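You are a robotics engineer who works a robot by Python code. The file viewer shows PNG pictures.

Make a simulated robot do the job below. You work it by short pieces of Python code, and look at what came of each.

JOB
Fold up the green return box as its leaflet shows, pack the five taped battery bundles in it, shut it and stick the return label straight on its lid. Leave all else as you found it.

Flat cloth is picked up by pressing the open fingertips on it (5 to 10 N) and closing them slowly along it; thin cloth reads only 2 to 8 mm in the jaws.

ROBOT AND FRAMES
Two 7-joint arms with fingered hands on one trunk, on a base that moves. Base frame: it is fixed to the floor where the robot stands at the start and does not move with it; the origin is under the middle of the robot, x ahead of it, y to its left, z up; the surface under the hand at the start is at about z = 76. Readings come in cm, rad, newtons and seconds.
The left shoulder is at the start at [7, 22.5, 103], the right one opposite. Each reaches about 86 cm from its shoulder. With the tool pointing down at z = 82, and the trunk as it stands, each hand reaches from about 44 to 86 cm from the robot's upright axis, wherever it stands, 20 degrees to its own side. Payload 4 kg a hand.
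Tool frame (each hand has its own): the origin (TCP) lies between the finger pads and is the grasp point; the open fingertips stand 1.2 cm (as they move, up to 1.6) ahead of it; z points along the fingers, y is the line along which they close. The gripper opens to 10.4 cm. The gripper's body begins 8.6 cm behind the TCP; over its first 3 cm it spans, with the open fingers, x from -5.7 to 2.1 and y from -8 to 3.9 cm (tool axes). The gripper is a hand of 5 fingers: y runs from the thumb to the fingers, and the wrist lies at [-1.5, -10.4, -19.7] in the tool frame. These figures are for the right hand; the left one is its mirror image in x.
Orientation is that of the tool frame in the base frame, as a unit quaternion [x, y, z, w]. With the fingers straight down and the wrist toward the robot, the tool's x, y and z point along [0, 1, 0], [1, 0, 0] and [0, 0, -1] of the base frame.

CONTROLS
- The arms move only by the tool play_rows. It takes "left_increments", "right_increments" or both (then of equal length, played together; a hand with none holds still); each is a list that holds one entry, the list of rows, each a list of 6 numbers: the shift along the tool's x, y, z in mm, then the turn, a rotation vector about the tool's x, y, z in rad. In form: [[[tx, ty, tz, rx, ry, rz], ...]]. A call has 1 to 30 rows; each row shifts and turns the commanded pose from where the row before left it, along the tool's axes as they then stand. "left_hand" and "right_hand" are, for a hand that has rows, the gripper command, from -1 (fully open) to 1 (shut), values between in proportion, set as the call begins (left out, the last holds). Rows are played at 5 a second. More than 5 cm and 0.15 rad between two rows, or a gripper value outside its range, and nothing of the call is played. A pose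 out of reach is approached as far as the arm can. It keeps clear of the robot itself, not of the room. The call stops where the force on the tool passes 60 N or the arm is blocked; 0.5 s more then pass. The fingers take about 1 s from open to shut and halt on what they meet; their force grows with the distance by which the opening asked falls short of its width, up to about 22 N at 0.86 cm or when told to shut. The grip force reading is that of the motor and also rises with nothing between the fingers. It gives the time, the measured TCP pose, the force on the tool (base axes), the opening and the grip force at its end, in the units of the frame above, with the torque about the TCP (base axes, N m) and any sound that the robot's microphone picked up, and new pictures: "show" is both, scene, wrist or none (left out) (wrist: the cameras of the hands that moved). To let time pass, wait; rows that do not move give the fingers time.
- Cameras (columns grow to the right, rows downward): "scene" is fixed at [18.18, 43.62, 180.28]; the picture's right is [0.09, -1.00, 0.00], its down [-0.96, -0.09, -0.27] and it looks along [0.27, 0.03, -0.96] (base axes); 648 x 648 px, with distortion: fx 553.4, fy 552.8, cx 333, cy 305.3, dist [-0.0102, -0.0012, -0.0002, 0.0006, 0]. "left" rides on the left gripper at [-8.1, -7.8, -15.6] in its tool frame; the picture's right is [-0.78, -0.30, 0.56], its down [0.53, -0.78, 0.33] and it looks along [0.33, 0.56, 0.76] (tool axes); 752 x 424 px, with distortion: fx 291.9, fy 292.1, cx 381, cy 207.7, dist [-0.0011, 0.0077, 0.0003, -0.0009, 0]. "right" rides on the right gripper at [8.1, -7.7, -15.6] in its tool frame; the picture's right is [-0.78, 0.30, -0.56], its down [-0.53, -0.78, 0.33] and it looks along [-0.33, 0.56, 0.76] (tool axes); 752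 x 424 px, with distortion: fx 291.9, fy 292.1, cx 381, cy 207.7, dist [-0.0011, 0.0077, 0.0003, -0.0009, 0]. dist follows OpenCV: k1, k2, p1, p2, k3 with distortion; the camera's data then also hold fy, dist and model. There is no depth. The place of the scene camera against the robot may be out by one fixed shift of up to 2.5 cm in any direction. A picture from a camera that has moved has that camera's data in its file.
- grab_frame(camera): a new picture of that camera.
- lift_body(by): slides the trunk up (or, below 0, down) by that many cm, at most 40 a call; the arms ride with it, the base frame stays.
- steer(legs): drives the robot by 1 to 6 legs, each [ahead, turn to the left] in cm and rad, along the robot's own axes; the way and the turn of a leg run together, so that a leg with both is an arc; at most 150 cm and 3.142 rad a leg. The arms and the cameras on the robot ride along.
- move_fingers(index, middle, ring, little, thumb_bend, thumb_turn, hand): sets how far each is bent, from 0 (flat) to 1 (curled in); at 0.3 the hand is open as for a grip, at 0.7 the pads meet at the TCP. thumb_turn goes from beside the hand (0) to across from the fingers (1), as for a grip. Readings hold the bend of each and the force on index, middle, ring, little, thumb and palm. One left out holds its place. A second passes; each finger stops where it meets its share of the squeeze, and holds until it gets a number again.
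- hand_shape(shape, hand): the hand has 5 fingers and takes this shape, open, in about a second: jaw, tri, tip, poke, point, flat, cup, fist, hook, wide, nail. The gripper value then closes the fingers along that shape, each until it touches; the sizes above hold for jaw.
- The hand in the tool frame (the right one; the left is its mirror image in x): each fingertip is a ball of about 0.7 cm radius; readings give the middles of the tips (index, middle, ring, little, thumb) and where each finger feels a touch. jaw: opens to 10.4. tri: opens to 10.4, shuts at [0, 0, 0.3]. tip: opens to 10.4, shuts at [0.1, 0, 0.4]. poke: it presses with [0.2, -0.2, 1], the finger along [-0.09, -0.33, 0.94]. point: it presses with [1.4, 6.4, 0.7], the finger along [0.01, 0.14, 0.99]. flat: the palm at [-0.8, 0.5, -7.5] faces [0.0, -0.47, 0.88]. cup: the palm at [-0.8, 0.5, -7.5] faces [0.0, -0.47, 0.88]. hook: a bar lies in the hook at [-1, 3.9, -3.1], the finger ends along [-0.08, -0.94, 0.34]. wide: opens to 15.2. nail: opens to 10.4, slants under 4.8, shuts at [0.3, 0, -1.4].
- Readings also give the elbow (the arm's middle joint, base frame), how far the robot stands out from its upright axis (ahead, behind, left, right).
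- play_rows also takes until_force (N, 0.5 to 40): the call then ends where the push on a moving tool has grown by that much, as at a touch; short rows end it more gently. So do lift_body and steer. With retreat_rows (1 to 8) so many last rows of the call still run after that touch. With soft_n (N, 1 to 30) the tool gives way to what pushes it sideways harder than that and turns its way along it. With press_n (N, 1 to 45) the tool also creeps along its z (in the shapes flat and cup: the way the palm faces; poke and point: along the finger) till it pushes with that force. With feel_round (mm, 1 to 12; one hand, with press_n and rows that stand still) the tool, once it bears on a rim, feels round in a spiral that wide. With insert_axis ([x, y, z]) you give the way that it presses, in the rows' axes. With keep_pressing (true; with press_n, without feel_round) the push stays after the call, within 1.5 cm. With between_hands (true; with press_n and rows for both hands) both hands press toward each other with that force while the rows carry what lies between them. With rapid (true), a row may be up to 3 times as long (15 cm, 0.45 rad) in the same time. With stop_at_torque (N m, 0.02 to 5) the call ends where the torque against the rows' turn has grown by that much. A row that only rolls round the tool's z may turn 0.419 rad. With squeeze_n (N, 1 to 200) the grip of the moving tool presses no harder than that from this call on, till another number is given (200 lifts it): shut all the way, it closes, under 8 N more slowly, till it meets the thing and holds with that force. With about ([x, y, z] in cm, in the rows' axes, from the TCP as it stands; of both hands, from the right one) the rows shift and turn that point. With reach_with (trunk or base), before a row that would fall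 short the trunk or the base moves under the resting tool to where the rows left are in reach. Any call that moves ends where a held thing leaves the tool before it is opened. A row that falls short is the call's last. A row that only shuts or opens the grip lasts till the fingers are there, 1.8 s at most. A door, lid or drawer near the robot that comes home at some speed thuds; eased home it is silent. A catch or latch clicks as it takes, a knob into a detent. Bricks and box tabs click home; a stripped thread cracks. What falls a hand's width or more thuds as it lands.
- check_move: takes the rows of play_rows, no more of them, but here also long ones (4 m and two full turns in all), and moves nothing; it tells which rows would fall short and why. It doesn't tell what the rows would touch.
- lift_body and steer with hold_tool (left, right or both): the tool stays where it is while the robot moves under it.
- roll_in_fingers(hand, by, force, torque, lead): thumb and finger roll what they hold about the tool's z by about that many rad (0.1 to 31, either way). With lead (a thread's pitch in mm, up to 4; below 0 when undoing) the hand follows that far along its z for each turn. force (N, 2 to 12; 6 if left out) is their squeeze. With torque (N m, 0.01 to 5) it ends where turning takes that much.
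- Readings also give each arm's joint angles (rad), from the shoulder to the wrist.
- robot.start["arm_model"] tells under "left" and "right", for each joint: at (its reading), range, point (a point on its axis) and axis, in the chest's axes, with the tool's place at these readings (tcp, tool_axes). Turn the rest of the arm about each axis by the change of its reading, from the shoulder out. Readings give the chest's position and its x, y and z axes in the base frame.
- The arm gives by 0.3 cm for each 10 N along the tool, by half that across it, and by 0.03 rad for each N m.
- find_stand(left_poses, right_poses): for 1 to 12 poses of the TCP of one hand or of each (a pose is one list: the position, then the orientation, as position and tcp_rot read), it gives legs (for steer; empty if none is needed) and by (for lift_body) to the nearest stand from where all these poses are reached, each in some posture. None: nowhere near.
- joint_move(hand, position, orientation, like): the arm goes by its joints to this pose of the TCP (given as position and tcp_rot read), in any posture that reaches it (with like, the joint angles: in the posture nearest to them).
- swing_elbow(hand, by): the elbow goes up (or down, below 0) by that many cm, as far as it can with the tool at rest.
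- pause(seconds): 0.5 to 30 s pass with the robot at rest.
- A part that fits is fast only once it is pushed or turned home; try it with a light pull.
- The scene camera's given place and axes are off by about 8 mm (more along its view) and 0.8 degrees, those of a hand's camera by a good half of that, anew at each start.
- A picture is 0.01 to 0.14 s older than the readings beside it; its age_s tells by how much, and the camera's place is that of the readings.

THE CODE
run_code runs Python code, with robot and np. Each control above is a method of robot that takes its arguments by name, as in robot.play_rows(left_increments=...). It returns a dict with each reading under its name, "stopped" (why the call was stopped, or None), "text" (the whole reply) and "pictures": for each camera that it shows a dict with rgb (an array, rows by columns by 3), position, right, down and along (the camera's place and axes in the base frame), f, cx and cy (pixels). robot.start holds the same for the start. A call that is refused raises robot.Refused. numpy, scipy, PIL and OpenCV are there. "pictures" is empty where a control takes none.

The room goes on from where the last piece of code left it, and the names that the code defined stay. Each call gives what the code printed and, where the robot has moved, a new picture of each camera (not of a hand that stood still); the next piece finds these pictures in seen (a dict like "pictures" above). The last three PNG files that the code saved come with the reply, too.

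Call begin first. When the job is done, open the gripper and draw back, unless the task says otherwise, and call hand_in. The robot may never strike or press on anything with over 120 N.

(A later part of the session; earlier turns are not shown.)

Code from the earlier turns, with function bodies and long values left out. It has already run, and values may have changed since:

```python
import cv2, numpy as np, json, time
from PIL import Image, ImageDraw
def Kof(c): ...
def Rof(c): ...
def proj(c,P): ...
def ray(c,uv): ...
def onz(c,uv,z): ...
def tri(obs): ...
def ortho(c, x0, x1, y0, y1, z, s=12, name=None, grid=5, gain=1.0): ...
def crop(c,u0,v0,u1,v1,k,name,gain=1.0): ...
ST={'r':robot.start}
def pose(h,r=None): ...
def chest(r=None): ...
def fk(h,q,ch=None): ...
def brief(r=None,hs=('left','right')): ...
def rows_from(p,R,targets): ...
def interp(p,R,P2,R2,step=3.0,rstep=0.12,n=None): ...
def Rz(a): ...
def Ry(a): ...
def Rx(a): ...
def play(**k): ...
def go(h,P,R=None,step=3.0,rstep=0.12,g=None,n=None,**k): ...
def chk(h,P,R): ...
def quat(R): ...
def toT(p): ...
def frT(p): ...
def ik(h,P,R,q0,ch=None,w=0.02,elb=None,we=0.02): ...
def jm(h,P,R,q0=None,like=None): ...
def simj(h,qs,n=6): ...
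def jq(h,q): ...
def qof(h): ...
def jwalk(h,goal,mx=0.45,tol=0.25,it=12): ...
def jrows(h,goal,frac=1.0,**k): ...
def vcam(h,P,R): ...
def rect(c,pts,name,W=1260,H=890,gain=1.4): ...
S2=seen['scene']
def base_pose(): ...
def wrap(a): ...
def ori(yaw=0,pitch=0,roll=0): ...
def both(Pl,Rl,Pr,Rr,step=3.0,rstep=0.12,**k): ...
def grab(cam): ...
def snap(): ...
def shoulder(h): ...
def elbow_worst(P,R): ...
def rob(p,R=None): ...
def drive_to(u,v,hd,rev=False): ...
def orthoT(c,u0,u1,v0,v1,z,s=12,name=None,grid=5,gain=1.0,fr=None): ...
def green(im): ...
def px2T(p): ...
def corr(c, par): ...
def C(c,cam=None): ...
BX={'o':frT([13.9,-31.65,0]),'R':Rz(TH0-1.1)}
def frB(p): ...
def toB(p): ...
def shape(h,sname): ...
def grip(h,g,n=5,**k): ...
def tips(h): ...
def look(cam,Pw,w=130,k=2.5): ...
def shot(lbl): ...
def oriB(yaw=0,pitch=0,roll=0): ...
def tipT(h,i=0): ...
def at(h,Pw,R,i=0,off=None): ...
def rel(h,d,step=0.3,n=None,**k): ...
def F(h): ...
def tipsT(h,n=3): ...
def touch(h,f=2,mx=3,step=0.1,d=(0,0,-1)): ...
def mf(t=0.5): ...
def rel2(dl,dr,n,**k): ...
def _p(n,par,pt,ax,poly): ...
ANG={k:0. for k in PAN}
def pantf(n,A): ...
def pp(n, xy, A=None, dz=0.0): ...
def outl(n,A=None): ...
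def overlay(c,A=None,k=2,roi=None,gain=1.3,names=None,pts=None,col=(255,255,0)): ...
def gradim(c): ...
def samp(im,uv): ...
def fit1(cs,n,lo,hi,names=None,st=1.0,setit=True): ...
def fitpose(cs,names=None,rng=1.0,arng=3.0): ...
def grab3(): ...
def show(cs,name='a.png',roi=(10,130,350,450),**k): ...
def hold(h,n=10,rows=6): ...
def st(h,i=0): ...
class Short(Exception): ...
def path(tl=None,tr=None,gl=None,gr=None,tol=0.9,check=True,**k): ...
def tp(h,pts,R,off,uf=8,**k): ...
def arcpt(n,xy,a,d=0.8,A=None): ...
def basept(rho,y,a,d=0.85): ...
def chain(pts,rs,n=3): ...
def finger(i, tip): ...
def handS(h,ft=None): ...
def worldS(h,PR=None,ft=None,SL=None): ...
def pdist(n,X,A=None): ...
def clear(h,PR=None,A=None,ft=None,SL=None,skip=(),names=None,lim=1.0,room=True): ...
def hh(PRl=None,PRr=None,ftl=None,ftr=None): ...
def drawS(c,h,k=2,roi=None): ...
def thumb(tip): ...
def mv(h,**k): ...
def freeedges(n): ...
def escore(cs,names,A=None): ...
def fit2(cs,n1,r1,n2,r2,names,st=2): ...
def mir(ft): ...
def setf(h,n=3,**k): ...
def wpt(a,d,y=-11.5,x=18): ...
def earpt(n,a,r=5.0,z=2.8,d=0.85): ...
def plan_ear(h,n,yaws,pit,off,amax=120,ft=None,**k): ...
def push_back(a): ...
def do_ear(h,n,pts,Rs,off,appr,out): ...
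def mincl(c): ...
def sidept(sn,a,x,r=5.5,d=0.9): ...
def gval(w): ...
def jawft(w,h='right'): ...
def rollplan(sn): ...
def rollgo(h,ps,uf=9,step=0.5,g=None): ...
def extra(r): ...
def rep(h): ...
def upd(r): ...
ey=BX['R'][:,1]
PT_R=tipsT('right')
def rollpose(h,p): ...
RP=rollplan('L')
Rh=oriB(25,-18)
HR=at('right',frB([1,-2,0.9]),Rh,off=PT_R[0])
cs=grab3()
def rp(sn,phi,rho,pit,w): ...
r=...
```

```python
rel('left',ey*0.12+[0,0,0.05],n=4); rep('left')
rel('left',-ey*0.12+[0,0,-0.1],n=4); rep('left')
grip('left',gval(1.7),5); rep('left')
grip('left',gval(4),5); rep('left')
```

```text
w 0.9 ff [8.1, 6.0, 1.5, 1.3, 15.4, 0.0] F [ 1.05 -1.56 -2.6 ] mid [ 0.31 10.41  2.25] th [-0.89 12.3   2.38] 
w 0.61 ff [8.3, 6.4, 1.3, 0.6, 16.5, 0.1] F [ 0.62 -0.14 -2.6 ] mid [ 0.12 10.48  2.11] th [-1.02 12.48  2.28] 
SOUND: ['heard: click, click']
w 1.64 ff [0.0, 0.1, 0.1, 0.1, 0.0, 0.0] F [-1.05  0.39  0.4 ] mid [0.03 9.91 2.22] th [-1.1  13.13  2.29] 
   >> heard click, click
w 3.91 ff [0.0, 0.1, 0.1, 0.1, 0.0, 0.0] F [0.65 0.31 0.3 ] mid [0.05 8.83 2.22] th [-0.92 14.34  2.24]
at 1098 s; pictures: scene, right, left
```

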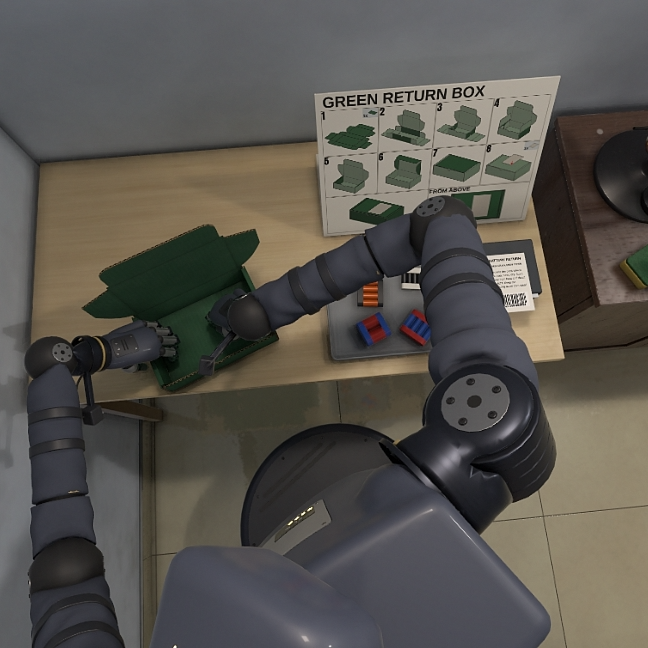

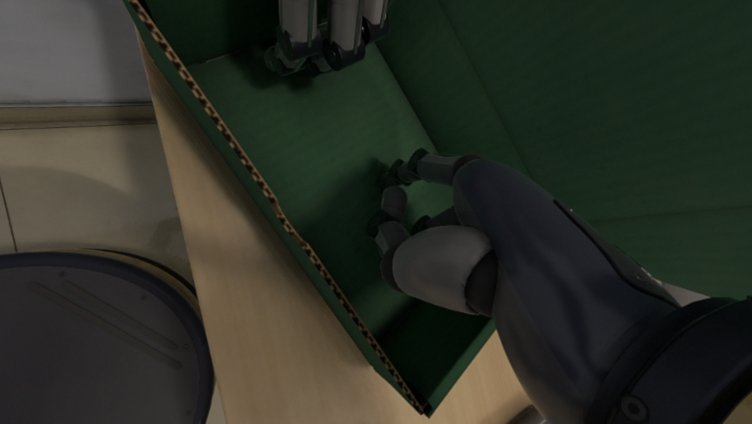

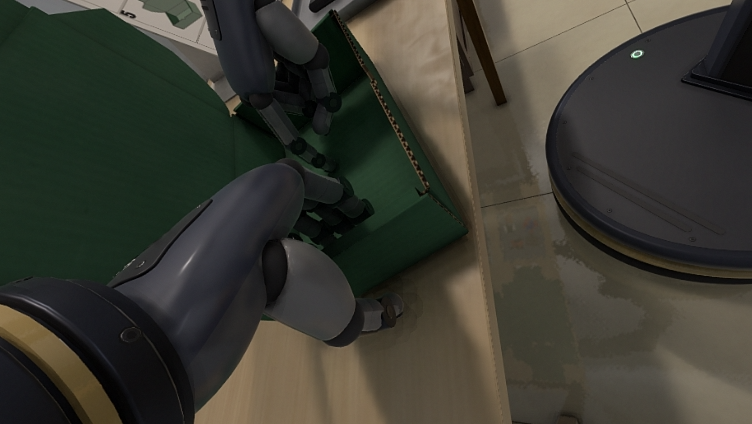

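```python
rel('left',[0,0,11],step=1.5)
rel('right',[0,0,2],step=0.4); rel('right',[0,0,10],step=2)
go('left',frB([-14,12,16]),oriB(-30,0))
ANG.update(inL=90)
go('right',frT([8,-60,15]),ori(45,-5)); shape('right','jaw')
cs=grab3(); fitpose(cs,rng=.5,arng=1.5); fit1(cs,'front',80,100,['front']); fit2(cs,'back',(78,98),'lid',(-8,6),['back','lid','tuck','wingL','wingR'],st=1)
go('right',frT([15,-80,14]),ori(40,-5)); V1=grab('right')
go('right',frT([17,-78,12]),ori(80,0)); V2=grab('right'); brief()
im=[orthoT(C(c),2,27,-90,-56,1.5,s=24,grid=2,gain=g) for c,g in ((S2,1.2),(V1,1.8),(V2,1.8),(cs[2],1.8))]
Image.fromarray(np.vstack([np.hstack(im[:2]),np.hstack(im[2:])])).save('a.png')
```

```text
pose shift [0.13 0.31 0.55] score 0.172 T [ 11.27 -36.64   0.  ] yaw 20.6
fit front 87.0 score 0.317 next [ 0.11 80.  ]
fit2 back 87.0 lid 1.0 0.177
t 1113.6 stopped: None
  left p [21.48 69.94 92.07] F [0.6 0.1 0.3] w 3.92 ff [0.0, 0.0, 0.1, 0.0, 0.0, 0.1] elb [-16.69, 69.76, 98.56] q [ 0.06  0.4  -0.54  2.28  0.44 -1.43 -0.01]
  right p [53.21 27.9  88.14] F [-0.1  0.6 -0.2] w 10.11 ff [0.0, 0.0, 0.1, 0.1, 0.1, 0.0] elb [44.49, 3.96, 134.08] q [ 0.38  1.78 -1.38  1.9  -0.17  0.33  1.14]
at 1114 s; pictures: scene, right, left, a.png
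```

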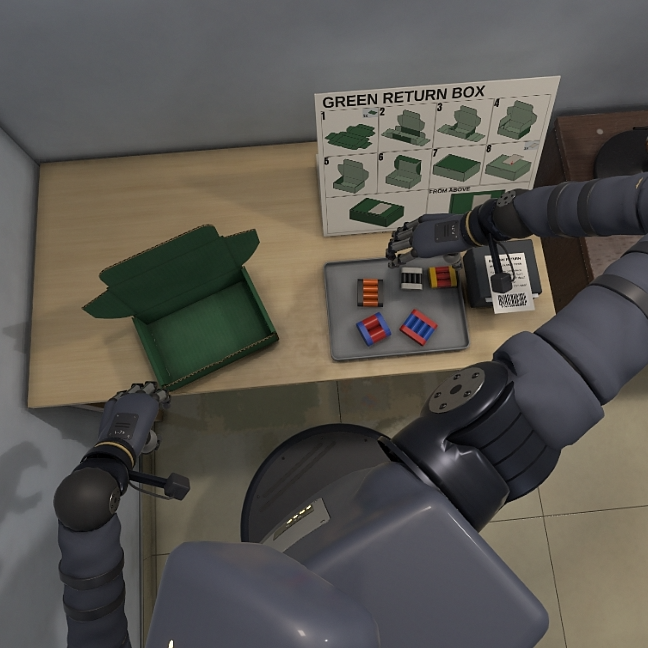

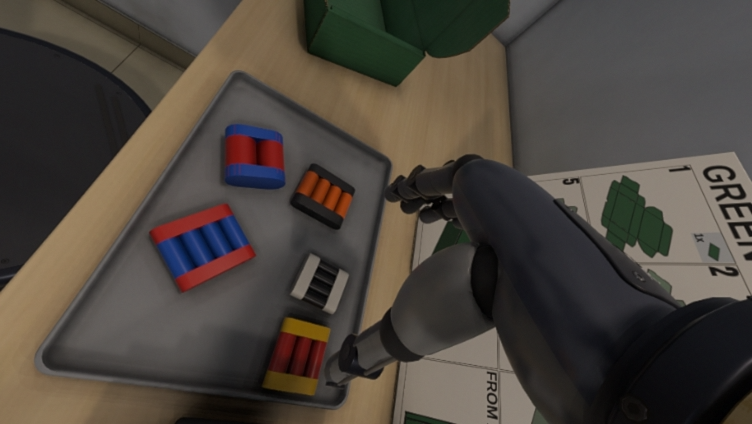

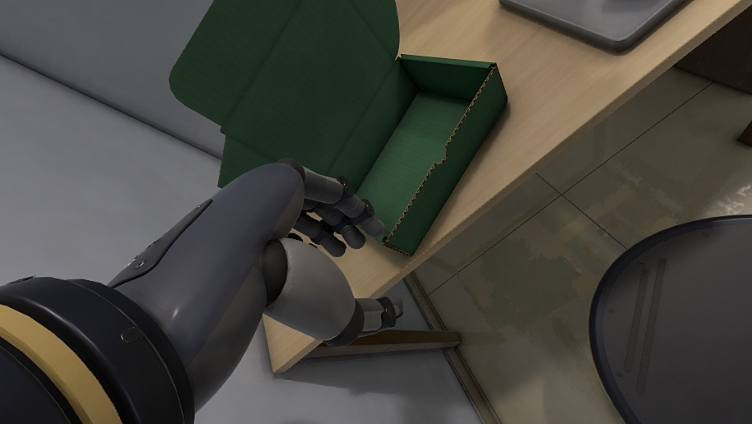

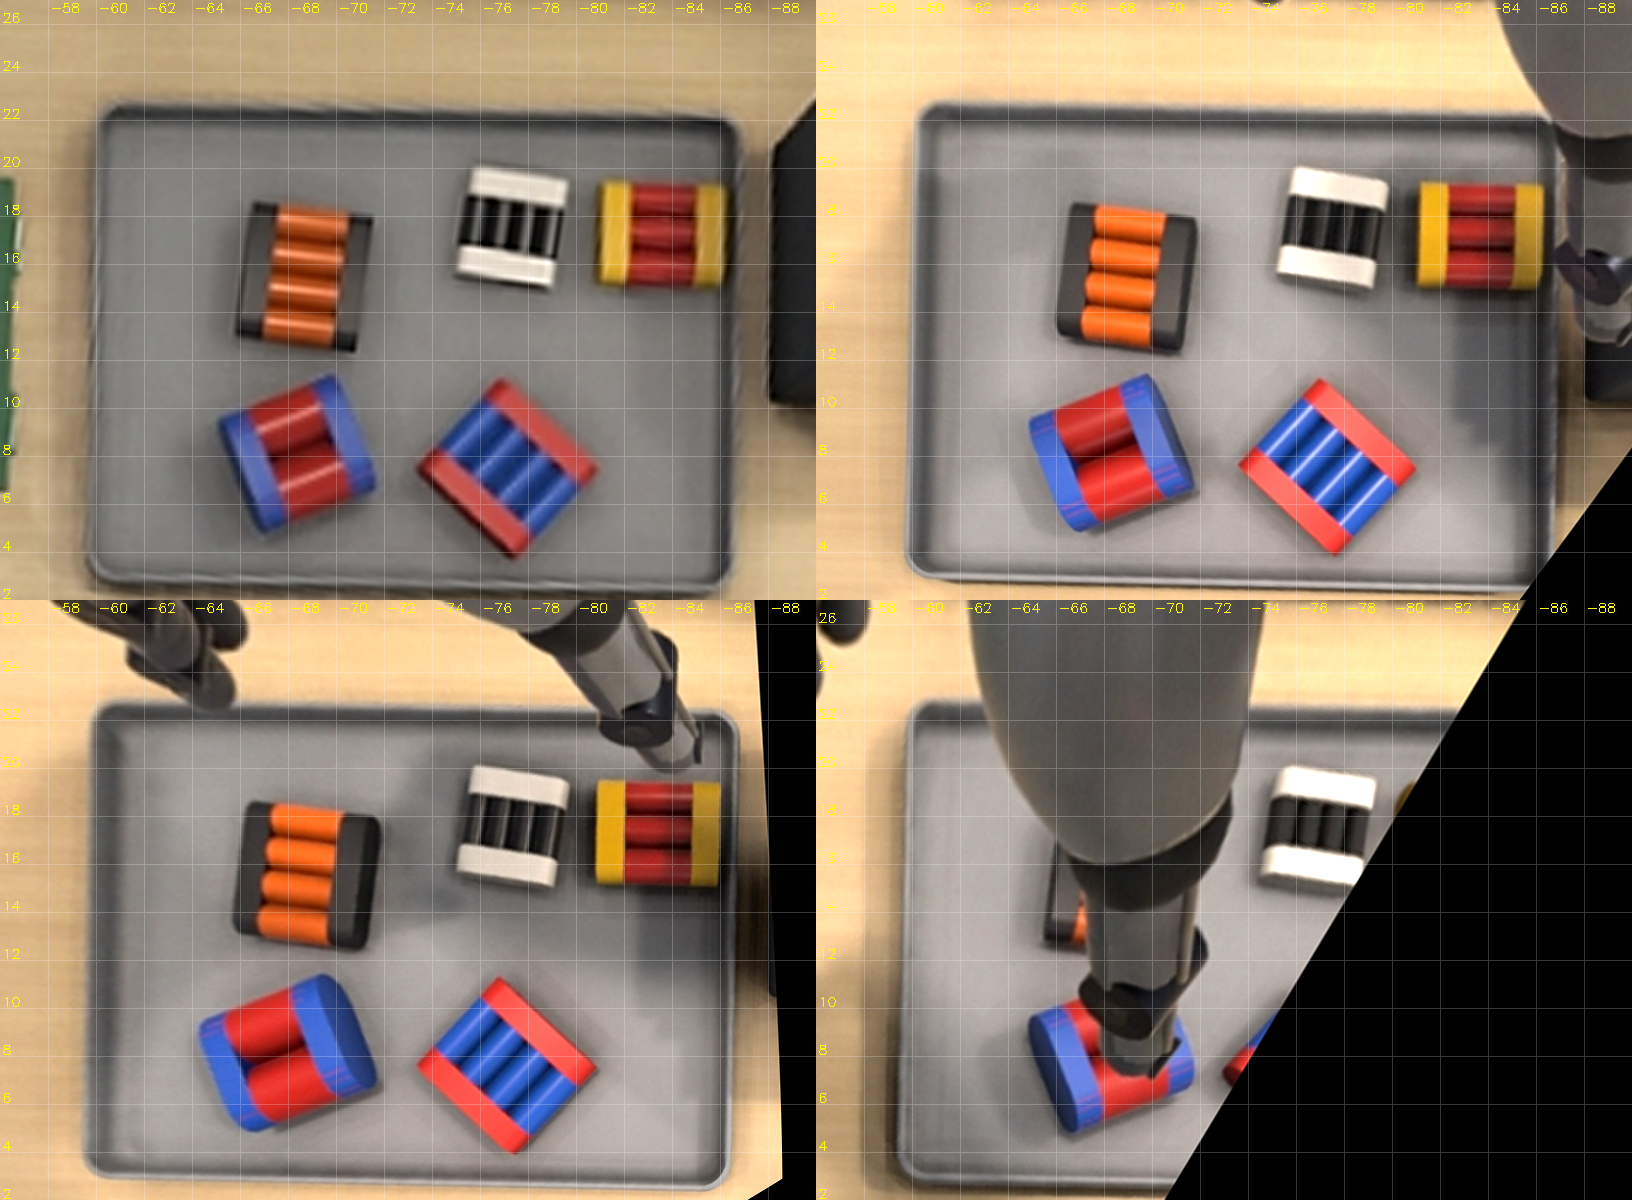

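```python
ex=BX['R'][:,0]; ey=BX['R'][:,1]
r=upd(robot.swing_elbow(hand='right',by=-25)); brief(hs=['right'])
go('right',frT([16,-70,12]),ori(70,0))
r=upd(robot.lift_body(by=6,hold_tool='right')); brief()
BUN={'orange':dict(c=(15.45,-68.8),yaw=84,w=5.1,h=1.45),
     'C':dict(c=(8.1,-68.35),yaw=21,w=5.2,h=2.6),
     'blue':dict(c=(7.55,-77.25),yaw=46,w=5.6,h=1.45),
     'white':dict(c=(17.55,-77.45),yaw=-8,w=4.5,h=1.05),
     'yellow':dict(c=(17.2,-83.65),yaw=-1,w=4.3,h=1.45)}
for y in (6.2,0.3,-5.4):
  for x in (-1.2,-0.6,0):
    print(x,y,clear('right',(frB([x,y+0.6,1.4]),oriB(0,0)),ft=jawft(6.8),names=['front','back','lid','inL','inR','wingL','wingR'],lim=1.2,room=False))
```

```text
t 1116.8 stopped: None
  right p [53.26 27.87 88.1 ] F [ 0.3 -0.1 -0.1] w 10.11 ff [0.0, 0.0, 0.0, 0.0, 0.0, 0.1] elb [30.8, -0.81, 114.37] q [ 2.27  2.28 -2.52  1.9  -1.53  1.02  2.04]
t 1122.9 stopped: None
  left p [21.58 69.92 96.53] F [-0.2  0.1 -0.4] w 3.92 ff [0.0, 0.0, 0.0, 0.0, 0.1, 0.0] elb [-16.77, 68.89, 102.72] q [ 0.06  0.39 -0.53  2.28  0.44 -1.44 -0.02]
  right p [50.92 35.46 87.94] F [0.2 0.6 0.1] w 10.11 ff [0.0, 0.1, 0.1, 0.1, 0.1, 0.1] elb [47.74, 6.75, 132.7] q [-0.96  1.62 -0.04  1.98 -0.14 -0.06  1.26]
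-1.2 6.2 {'front': (-0.2, 'thumb')}
-0.6 6.2 {'front': (0.4, 'thumb')}
0 6.2 {'front': (1.0, 'thumb'), 'back': (0.7, 'middle')}
-1.2 0.3 {'front': (-0.2, 'thumb')}
-0.6 0.3 {'front': (0.4, 'thumb')}
0 0.3 {'front': (1.0, 'thumb'), 'back': (0.7, 'middle')}
-1.2 -5.4 {'front': (-0.2, 'thumb'), 'inR': (0.2, 'little')}
-0.6 -5.4 {'front': (0.4, 'thumb'), 'inR': (0.2, 'little')}
0 -5.4 {'front': (1.0, 'thumb'), 'back': (0.7, 'middle'), 'inR': (0.2, 'little')}
at 1123 s; pictures: scene, right, left
```

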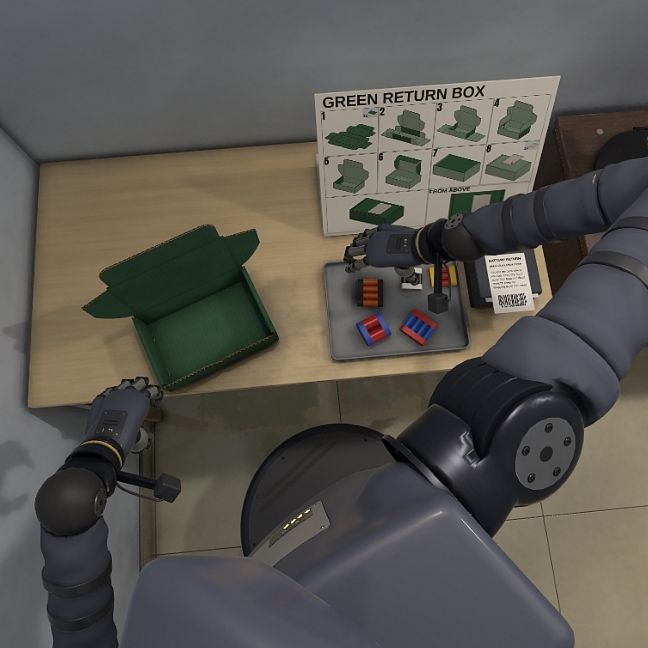

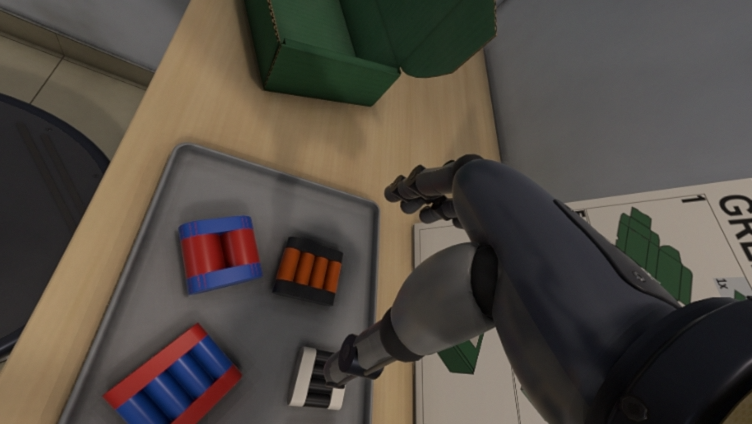

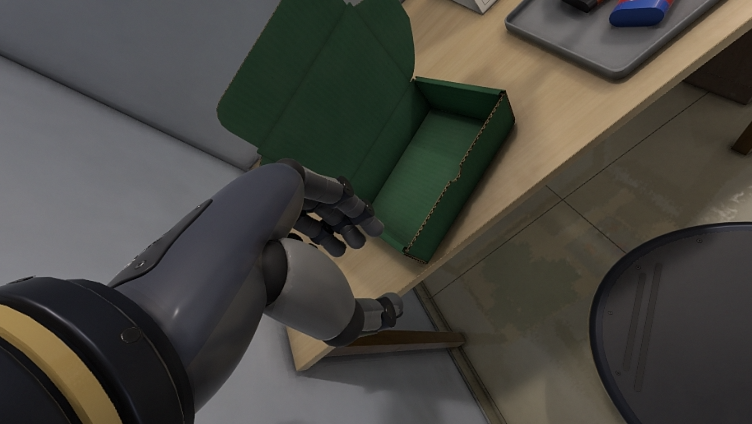

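```python
def jl(h): 
    q=qof(h); print(h,q,'elbT',toT(ST['r'][h+'_elbow']))
p,A=pose('right')
go('right',frT([12,-62,14]),ori(45,0),step=1.5,rstep=0.06); jl('right')
r=upd(robot.swing_elbow(hand='right',by=-20)); jl('right')
```

```text
right [-0.51  1.04 -0.22  2.28  0.26 -0.85  0.76] elbT [ -2.52 -99.08  41.57]
right [-0.41 -0.03  0.39  2.27  0.43 -1.3  -0.49] elbT [-23.11 -78.77  26.53]
at 1128 s; pictures: scene, right
```

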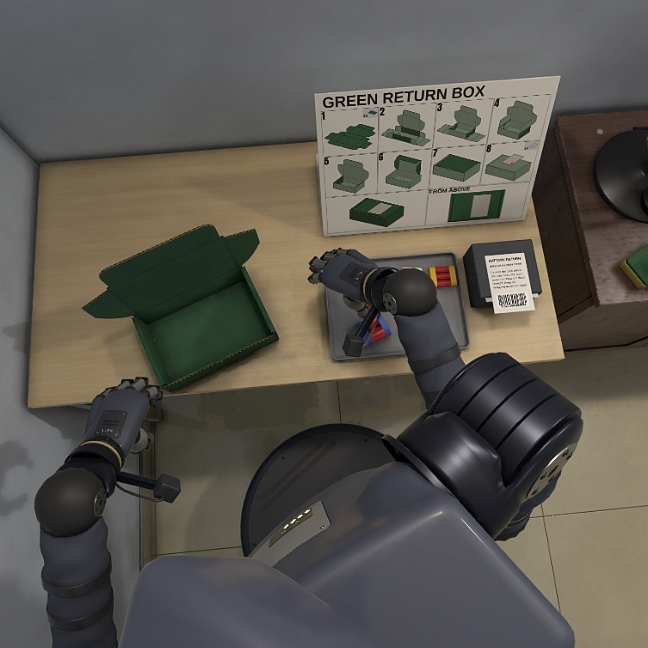

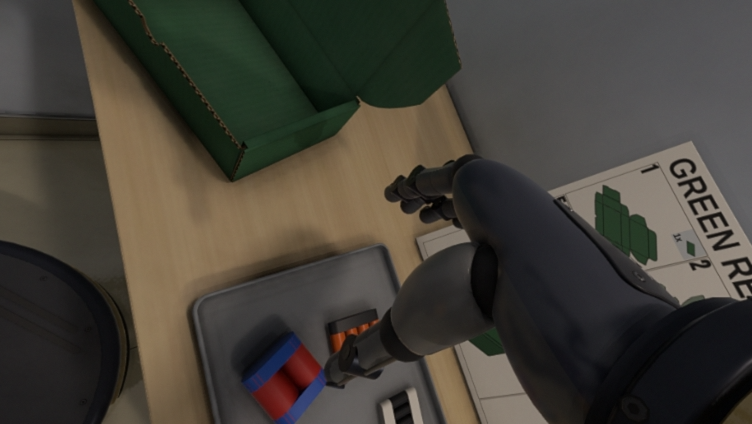

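```python
import inspect
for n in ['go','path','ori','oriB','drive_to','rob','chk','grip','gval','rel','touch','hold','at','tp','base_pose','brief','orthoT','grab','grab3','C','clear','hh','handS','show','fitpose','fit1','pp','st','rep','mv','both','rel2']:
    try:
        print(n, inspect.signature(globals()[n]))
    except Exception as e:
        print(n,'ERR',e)
brief()
print(base_pose())
cs=grab3()
print(type(cs), BX, ANG)
```

```text
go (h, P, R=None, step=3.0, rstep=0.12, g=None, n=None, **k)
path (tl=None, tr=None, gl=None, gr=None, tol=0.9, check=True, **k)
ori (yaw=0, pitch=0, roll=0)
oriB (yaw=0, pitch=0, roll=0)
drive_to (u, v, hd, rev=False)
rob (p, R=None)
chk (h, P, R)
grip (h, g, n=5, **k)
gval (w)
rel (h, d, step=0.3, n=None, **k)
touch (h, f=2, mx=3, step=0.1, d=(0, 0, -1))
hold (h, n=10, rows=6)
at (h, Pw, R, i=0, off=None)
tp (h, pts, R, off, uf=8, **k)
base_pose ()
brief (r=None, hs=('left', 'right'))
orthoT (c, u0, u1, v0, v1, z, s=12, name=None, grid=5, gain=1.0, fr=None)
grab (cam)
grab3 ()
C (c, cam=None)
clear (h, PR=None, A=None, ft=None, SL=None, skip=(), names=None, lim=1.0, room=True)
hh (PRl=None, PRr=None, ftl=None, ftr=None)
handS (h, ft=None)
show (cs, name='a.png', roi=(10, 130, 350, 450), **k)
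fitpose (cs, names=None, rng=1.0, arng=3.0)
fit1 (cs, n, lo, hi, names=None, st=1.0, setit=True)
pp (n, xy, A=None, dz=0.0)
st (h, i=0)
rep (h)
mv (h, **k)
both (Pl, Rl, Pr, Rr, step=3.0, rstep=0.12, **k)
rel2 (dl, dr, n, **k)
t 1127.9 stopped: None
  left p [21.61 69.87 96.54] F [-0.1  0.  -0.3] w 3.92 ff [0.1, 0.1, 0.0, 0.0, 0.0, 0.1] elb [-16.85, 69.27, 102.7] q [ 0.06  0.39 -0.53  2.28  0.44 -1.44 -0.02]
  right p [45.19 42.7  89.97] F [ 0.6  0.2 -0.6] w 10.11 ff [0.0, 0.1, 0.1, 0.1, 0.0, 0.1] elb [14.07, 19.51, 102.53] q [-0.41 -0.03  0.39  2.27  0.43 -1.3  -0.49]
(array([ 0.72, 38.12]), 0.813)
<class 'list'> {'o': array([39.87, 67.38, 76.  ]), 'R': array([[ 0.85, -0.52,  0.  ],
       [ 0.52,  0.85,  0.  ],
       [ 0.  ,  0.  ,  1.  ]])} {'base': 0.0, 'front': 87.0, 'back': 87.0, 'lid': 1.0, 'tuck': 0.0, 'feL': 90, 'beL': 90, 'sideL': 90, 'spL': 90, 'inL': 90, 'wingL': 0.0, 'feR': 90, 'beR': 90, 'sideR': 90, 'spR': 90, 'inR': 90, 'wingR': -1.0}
at 1128 s; pictures: none, as the robot has not moved
```

```python
from PIL import Image
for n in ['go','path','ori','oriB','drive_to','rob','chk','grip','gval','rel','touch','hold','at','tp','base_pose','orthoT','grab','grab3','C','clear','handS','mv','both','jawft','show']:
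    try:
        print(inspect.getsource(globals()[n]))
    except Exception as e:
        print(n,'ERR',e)
for c,n in zip(cs,['s','l','r']):
    print(c.keys())
    Image.fromarray(c['rgb']).save(n+'.png')
```

```text
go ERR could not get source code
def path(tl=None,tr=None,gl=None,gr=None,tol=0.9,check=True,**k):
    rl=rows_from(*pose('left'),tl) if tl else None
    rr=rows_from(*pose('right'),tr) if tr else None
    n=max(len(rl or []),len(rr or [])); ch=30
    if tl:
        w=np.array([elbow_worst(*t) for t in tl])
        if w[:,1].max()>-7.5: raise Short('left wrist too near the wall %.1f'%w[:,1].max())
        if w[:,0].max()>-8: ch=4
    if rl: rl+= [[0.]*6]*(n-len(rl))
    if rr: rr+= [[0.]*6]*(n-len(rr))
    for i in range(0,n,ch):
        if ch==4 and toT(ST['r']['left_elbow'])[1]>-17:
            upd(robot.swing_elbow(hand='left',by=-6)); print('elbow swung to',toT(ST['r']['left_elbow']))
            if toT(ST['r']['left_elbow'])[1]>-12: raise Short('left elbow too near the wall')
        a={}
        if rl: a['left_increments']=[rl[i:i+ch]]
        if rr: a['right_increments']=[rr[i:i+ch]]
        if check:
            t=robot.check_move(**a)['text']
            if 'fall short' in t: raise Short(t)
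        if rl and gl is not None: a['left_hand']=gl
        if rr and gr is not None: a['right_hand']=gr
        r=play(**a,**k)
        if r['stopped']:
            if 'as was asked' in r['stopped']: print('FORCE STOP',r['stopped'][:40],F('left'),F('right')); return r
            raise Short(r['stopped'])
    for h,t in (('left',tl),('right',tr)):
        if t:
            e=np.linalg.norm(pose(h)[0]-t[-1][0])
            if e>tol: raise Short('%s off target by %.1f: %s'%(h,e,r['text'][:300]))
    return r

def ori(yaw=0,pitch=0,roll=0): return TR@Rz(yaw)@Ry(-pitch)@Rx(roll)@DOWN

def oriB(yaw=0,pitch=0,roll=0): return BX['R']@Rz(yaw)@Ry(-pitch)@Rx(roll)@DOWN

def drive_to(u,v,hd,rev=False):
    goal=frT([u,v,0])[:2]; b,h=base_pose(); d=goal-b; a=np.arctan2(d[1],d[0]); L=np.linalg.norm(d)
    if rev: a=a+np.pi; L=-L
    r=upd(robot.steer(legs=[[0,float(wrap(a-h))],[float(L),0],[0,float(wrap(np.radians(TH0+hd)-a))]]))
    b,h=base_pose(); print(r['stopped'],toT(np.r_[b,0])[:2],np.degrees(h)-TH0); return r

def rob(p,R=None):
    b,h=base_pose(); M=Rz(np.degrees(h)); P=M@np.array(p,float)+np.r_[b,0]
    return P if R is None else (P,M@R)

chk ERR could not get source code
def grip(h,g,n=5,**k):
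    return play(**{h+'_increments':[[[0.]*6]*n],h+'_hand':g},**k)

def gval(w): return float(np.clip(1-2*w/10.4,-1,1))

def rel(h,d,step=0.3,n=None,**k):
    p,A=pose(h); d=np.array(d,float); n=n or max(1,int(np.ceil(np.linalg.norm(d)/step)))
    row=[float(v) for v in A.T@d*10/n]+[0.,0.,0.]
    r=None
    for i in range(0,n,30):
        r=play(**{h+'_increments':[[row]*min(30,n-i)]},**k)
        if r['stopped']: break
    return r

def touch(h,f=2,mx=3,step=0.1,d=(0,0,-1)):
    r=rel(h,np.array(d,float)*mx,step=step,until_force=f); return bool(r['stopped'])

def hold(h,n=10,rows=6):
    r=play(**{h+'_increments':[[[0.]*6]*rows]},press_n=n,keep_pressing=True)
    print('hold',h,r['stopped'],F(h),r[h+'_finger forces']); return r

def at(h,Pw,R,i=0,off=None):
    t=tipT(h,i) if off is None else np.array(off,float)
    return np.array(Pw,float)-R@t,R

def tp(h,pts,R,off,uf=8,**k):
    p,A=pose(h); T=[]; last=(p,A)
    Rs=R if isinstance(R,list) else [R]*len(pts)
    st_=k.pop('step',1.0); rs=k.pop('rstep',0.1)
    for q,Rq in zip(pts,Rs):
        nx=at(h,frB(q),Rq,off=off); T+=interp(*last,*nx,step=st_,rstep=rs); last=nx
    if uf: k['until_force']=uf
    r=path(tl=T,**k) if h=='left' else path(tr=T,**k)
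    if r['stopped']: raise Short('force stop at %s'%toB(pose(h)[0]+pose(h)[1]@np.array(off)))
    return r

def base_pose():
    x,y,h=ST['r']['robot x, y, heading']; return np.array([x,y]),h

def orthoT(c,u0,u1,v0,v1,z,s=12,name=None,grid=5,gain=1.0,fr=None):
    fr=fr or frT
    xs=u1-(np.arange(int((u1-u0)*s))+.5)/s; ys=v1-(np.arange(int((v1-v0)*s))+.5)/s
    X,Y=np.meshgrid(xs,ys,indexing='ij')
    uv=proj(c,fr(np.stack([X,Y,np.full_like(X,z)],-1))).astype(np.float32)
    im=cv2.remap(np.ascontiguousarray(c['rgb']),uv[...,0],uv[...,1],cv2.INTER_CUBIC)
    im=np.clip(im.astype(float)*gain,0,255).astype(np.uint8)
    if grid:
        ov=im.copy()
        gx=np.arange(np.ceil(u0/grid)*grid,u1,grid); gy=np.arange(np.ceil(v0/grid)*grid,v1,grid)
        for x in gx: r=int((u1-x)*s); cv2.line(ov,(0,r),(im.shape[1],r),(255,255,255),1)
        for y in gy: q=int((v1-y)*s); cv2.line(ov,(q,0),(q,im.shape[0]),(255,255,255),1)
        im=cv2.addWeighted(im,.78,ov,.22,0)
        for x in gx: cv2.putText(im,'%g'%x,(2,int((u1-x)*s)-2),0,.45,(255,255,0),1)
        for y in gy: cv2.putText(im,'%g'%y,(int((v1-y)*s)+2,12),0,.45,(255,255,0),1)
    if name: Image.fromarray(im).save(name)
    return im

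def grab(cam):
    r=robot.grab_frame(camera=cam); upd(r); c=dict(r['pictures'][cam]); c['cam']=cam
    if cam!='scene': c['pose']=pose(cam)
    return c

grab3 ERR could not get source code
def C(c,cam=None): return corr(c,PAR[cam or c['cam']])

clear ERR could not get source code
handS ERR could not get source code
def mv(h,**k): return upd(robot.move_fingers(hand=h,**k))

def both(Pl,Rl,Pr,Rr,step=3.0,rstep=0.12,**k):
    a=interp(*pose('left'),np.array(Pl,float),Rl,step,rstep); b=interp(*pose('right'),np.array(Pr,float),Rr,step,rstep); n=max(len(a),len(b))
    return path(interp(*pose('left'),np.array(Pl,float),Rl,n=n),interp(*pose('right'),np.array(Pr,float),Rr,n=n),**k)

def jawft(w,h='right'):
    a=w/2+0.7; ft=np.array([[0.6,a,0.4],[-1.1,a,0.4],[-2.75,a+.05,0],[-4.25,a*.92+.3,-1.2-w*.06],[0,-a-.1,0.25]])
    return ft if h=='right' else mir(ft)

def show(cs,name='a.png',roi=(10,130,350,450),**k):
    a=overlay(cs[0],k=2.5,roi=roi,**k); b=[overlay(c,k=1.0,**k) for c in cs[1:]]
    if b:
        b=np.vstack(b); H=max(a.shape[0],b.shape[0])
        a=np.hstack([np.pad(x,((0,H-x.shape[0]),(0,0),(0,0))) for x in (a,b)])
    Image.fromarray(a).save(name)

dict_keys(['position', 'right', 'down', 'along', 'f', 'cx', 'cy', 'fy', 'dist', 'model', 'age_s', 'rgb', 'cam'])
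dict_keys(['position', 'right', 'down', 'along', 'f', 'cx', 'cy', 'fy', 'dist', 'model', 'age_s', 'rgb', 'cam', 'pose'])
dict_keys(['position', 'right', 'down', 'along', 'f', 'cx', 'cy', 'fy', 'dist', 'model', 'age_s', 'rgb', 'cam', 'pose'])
at 1128 s; pictures: s.png, l.png, r.png
```

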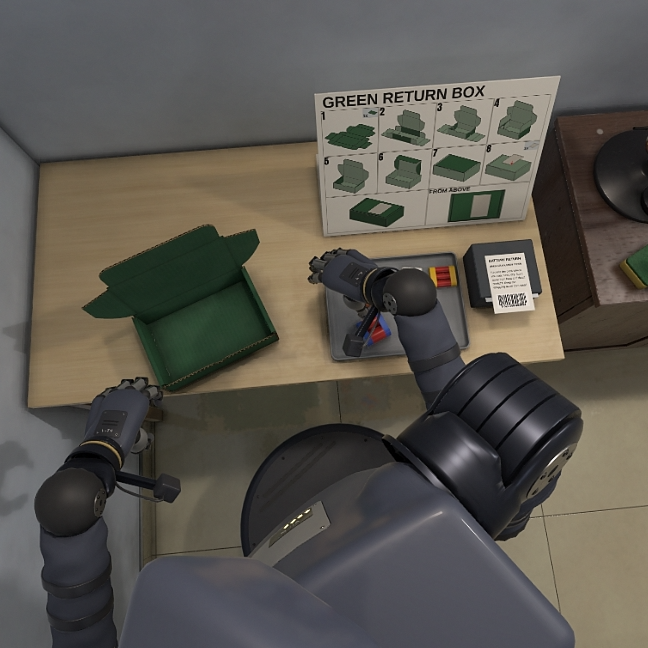

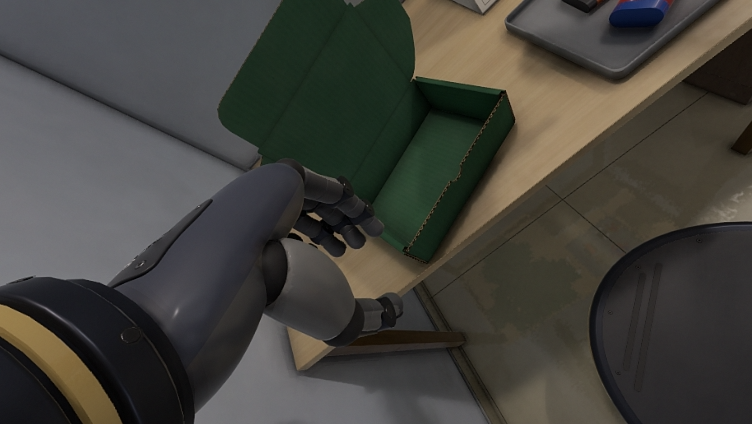

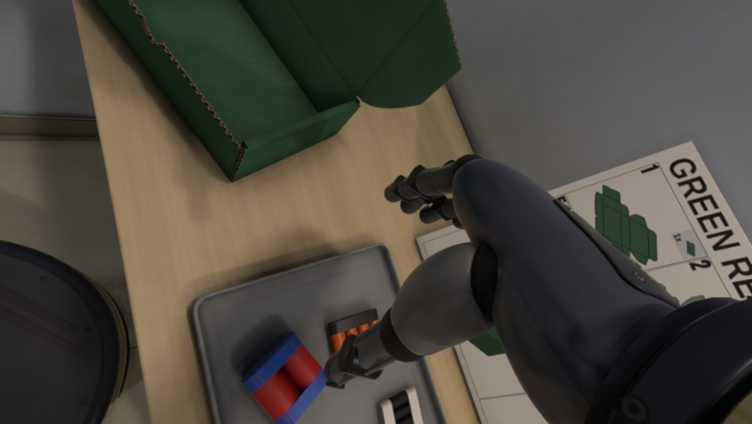

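```python
print(BUN)
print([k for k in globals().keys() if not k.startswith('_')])
im=orthoT(C(S2,'scene') if 'cam' not in S2 else C(S2),0,26,-104,-57,1.5,s=30,name='a.png',grid=5,gain=1.4)
im=orthoT(C(cs[2]),0,26,-90,-57,1.5,s=30,name='b.png',grid=5,gain=1.6)
```

```text
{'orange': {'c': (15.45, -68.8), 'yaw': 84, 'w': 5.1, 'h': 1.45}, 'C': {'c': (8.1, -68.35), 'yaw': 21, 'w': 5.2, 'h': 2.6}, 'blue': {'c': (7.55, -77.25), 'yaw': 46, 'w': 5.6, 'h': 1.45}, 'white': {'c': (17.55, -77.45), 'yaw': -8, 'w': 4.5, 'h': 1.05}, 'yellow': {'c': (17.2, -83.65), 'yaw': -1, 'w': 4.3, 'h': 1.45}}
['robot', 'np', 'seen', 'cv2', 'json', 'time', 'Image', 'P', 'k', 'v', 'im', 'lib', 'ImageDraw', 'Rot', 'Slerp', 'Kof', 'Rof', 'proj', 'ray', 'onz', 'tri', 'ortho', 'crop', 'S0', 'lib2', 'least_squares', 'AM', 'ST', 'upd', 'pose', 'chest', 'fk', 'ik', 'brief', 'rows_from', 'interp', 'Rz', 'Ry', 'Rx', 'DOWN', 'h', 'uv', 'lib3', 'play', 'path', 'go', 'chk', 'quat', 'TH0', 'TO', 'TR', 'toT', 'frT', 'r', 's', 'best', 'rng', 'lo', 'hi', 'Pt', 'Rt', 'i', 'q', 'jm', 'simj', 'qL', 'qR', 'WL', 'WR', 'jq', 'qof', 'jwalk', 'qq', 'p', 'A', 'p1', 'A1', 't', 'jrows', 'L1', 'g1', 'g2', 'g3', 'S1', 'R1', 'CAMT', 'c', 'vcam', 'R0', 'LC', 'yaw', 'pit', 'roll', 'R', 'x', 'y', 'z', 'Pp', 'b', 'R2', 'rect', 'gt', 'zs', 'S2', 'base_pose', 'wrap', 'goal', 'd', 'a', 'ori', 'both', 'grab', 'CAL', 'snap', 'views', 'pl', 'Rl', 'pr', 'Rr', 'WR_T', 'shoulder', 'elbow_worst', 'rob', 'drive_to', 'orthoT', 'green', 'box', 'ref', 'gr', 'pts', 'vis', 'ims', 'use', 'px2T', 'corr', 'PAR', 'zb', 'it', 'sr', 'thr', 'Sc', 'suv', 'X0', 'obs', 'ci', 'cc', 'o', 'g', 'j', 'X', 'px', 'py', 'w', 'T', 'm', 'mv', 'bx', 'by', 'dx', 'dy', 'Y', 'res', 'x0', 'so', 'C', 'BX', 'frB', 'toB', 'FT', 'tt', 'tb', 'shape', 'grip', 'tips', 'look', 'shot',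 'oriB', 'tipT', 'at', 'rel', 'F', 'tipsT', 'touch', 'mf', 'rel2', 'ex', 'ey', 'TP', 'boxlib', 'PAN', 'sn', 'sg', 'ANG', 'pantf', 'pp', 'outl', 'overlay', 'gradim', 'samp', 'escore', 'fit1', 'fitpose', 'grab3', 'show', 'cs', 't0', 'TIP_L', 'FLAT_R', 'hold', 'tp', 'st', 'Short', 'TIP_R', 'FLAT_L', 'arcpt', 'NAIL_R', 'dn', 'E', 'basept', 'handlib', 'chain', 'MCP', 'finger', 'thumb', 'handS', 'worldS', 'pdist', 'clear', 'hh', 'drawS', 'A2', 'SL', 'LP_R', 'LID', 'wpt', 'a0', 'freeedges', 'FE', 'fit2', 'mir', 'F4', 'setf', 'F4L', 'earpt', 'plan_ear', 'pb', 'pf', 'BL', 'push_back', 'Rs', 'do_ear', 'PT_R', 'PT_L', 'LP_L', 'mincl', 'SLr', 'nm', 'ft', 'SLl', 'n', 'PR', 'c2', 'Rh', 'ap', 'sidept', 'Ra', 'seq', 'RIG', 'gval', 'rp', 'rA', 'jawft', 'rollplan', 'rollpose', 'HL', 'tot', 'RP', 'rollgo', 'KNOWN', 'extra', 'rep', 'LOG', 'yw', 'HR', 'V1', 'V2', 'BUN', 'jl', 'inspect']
at 1128 s; pictures: a.png, b.png
```

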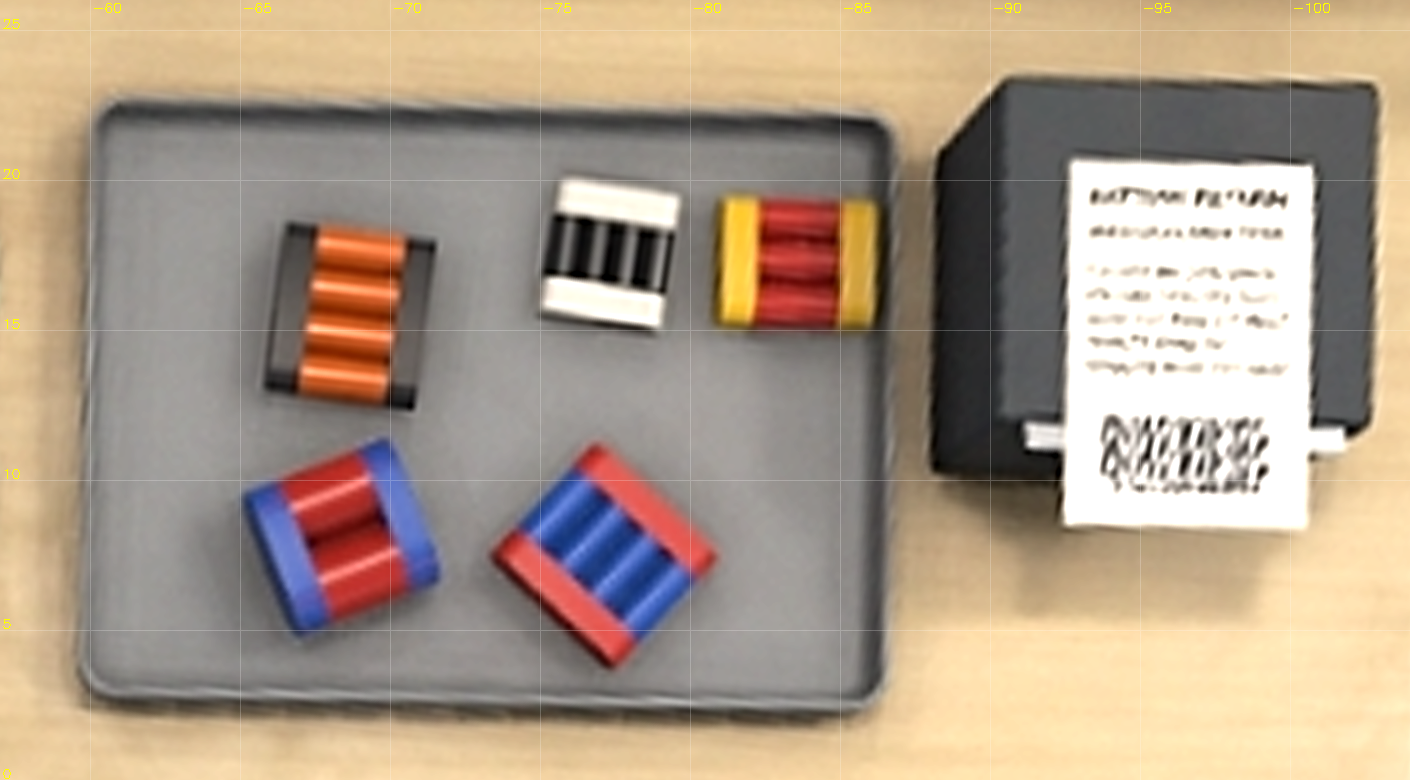

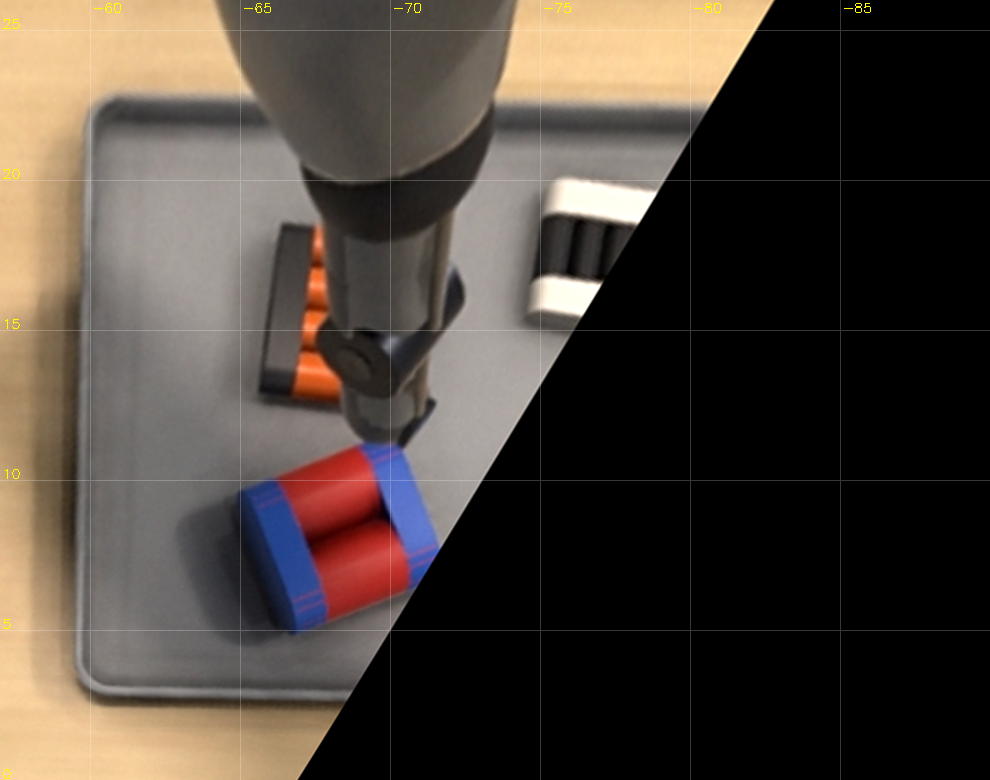

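```python
def over(name,z,yaw=None,dx=0.0,pitch=0,roll=0):
    b=BUN[name]; yw=b['yaw'] if yaw is None else yaw
    R=ori(yw,pitch,roll); P=frT([b['c'][0],b['c'][1],z])+ori(yw)[:,0]*dx
    return P,R
P,R=over('orange',8,dx=0.5)
print(chk('right',P,R))
go('right',P,R,g=gval(7.0))
brief(hs=('right',)); print(toT(ST['r']['right_elbow'])); jl('right')
print(tipsT('right'))
```

```text
every row is in reach
right fingertips at the last pose, as now bent (base frame): [[48.5, 42.4, 83.8], [50.2, 42.5, 83.7], [51.9, 42.7, 84.0], [53.4, 42.6, 86.1], [50.1, 30.5, 83.9]]
t 1129.7 stopped: None
  right p [49.74 36.6  84.13] F [ 0.5 -0.1 -0.7] w 6.99 ff [0.1, 0.0, 0.0, 0.0, 0.0, 0.1] elb [26.78, 8.69, 106.8] q [-0.45  0.5   0.35  1.83  1.17 -1.21 -1.13]
[-12.68 -91.8   30.8 ]
right [-0.45  0.5   0.35  1.83  1.17 -1.21 -1.13] elbT [-12.68 -91.8   30.8 ]
[[ 0.62  4.06  0.47]
 [-1.11  4.15  0.45]
 [-2.73  4.3   0.18]
 [-4.22  4.23 -1.23]
 [ 0.   -4.33  0.32]]
at 1131 s; pictures: scene, right
```

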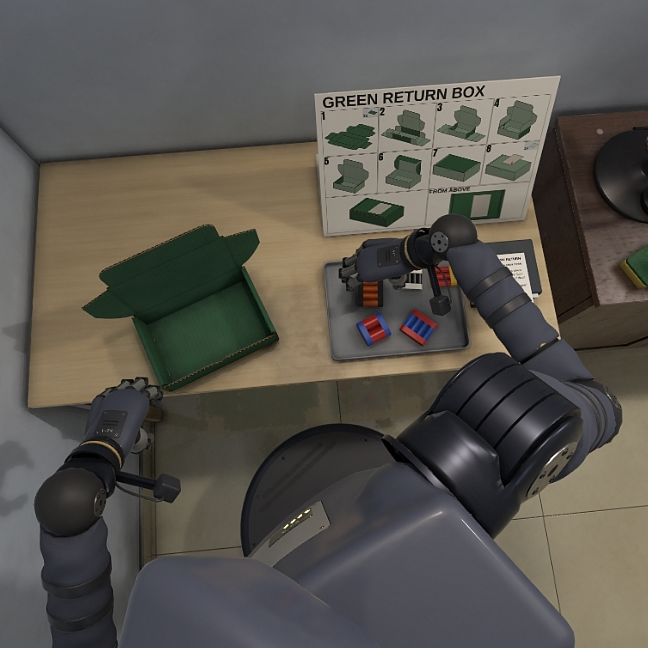

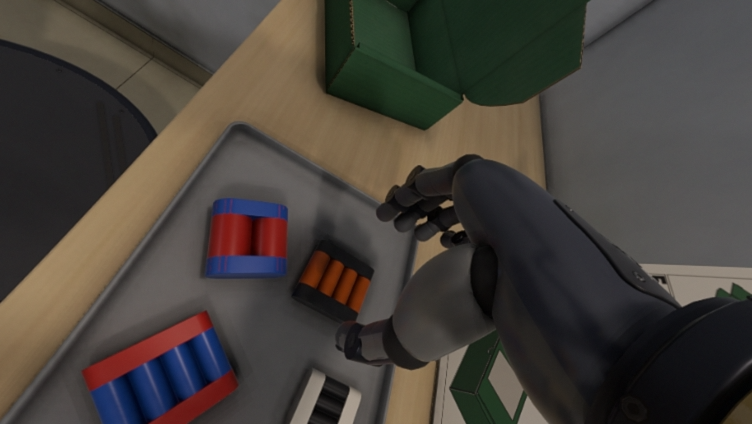

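```python
c=grab('right'); orthoT(C(c),5,26,-80,-57,1.6,s=30,name='a.png',grid=5,gain=1.6)
P,R=over('orange',4,dx=0.5); go('right',P,R,step=1.5)
P,R=over('orange',1.55,dx=0.5); r=go('right',P,R,step=0.4,until_force=3)
print(toT(pose('right')[0]),F('right'),ST['r']['stopped']); print(toT(tips('right')))
```

```text
[ 14.97 -68.77   1.43] [0.4 0.1 1.3] None
[[ 14.78 -64.67   0.97]
 [ 16.51 -64.76   0.99]
 [ 18.14 -64.78   1.26]
 [ 19.61 -65.01   2.68]
 [ 14.51 -73.08   1.1 ]]
at 1134 s; pictures: scene, right, a.png
```

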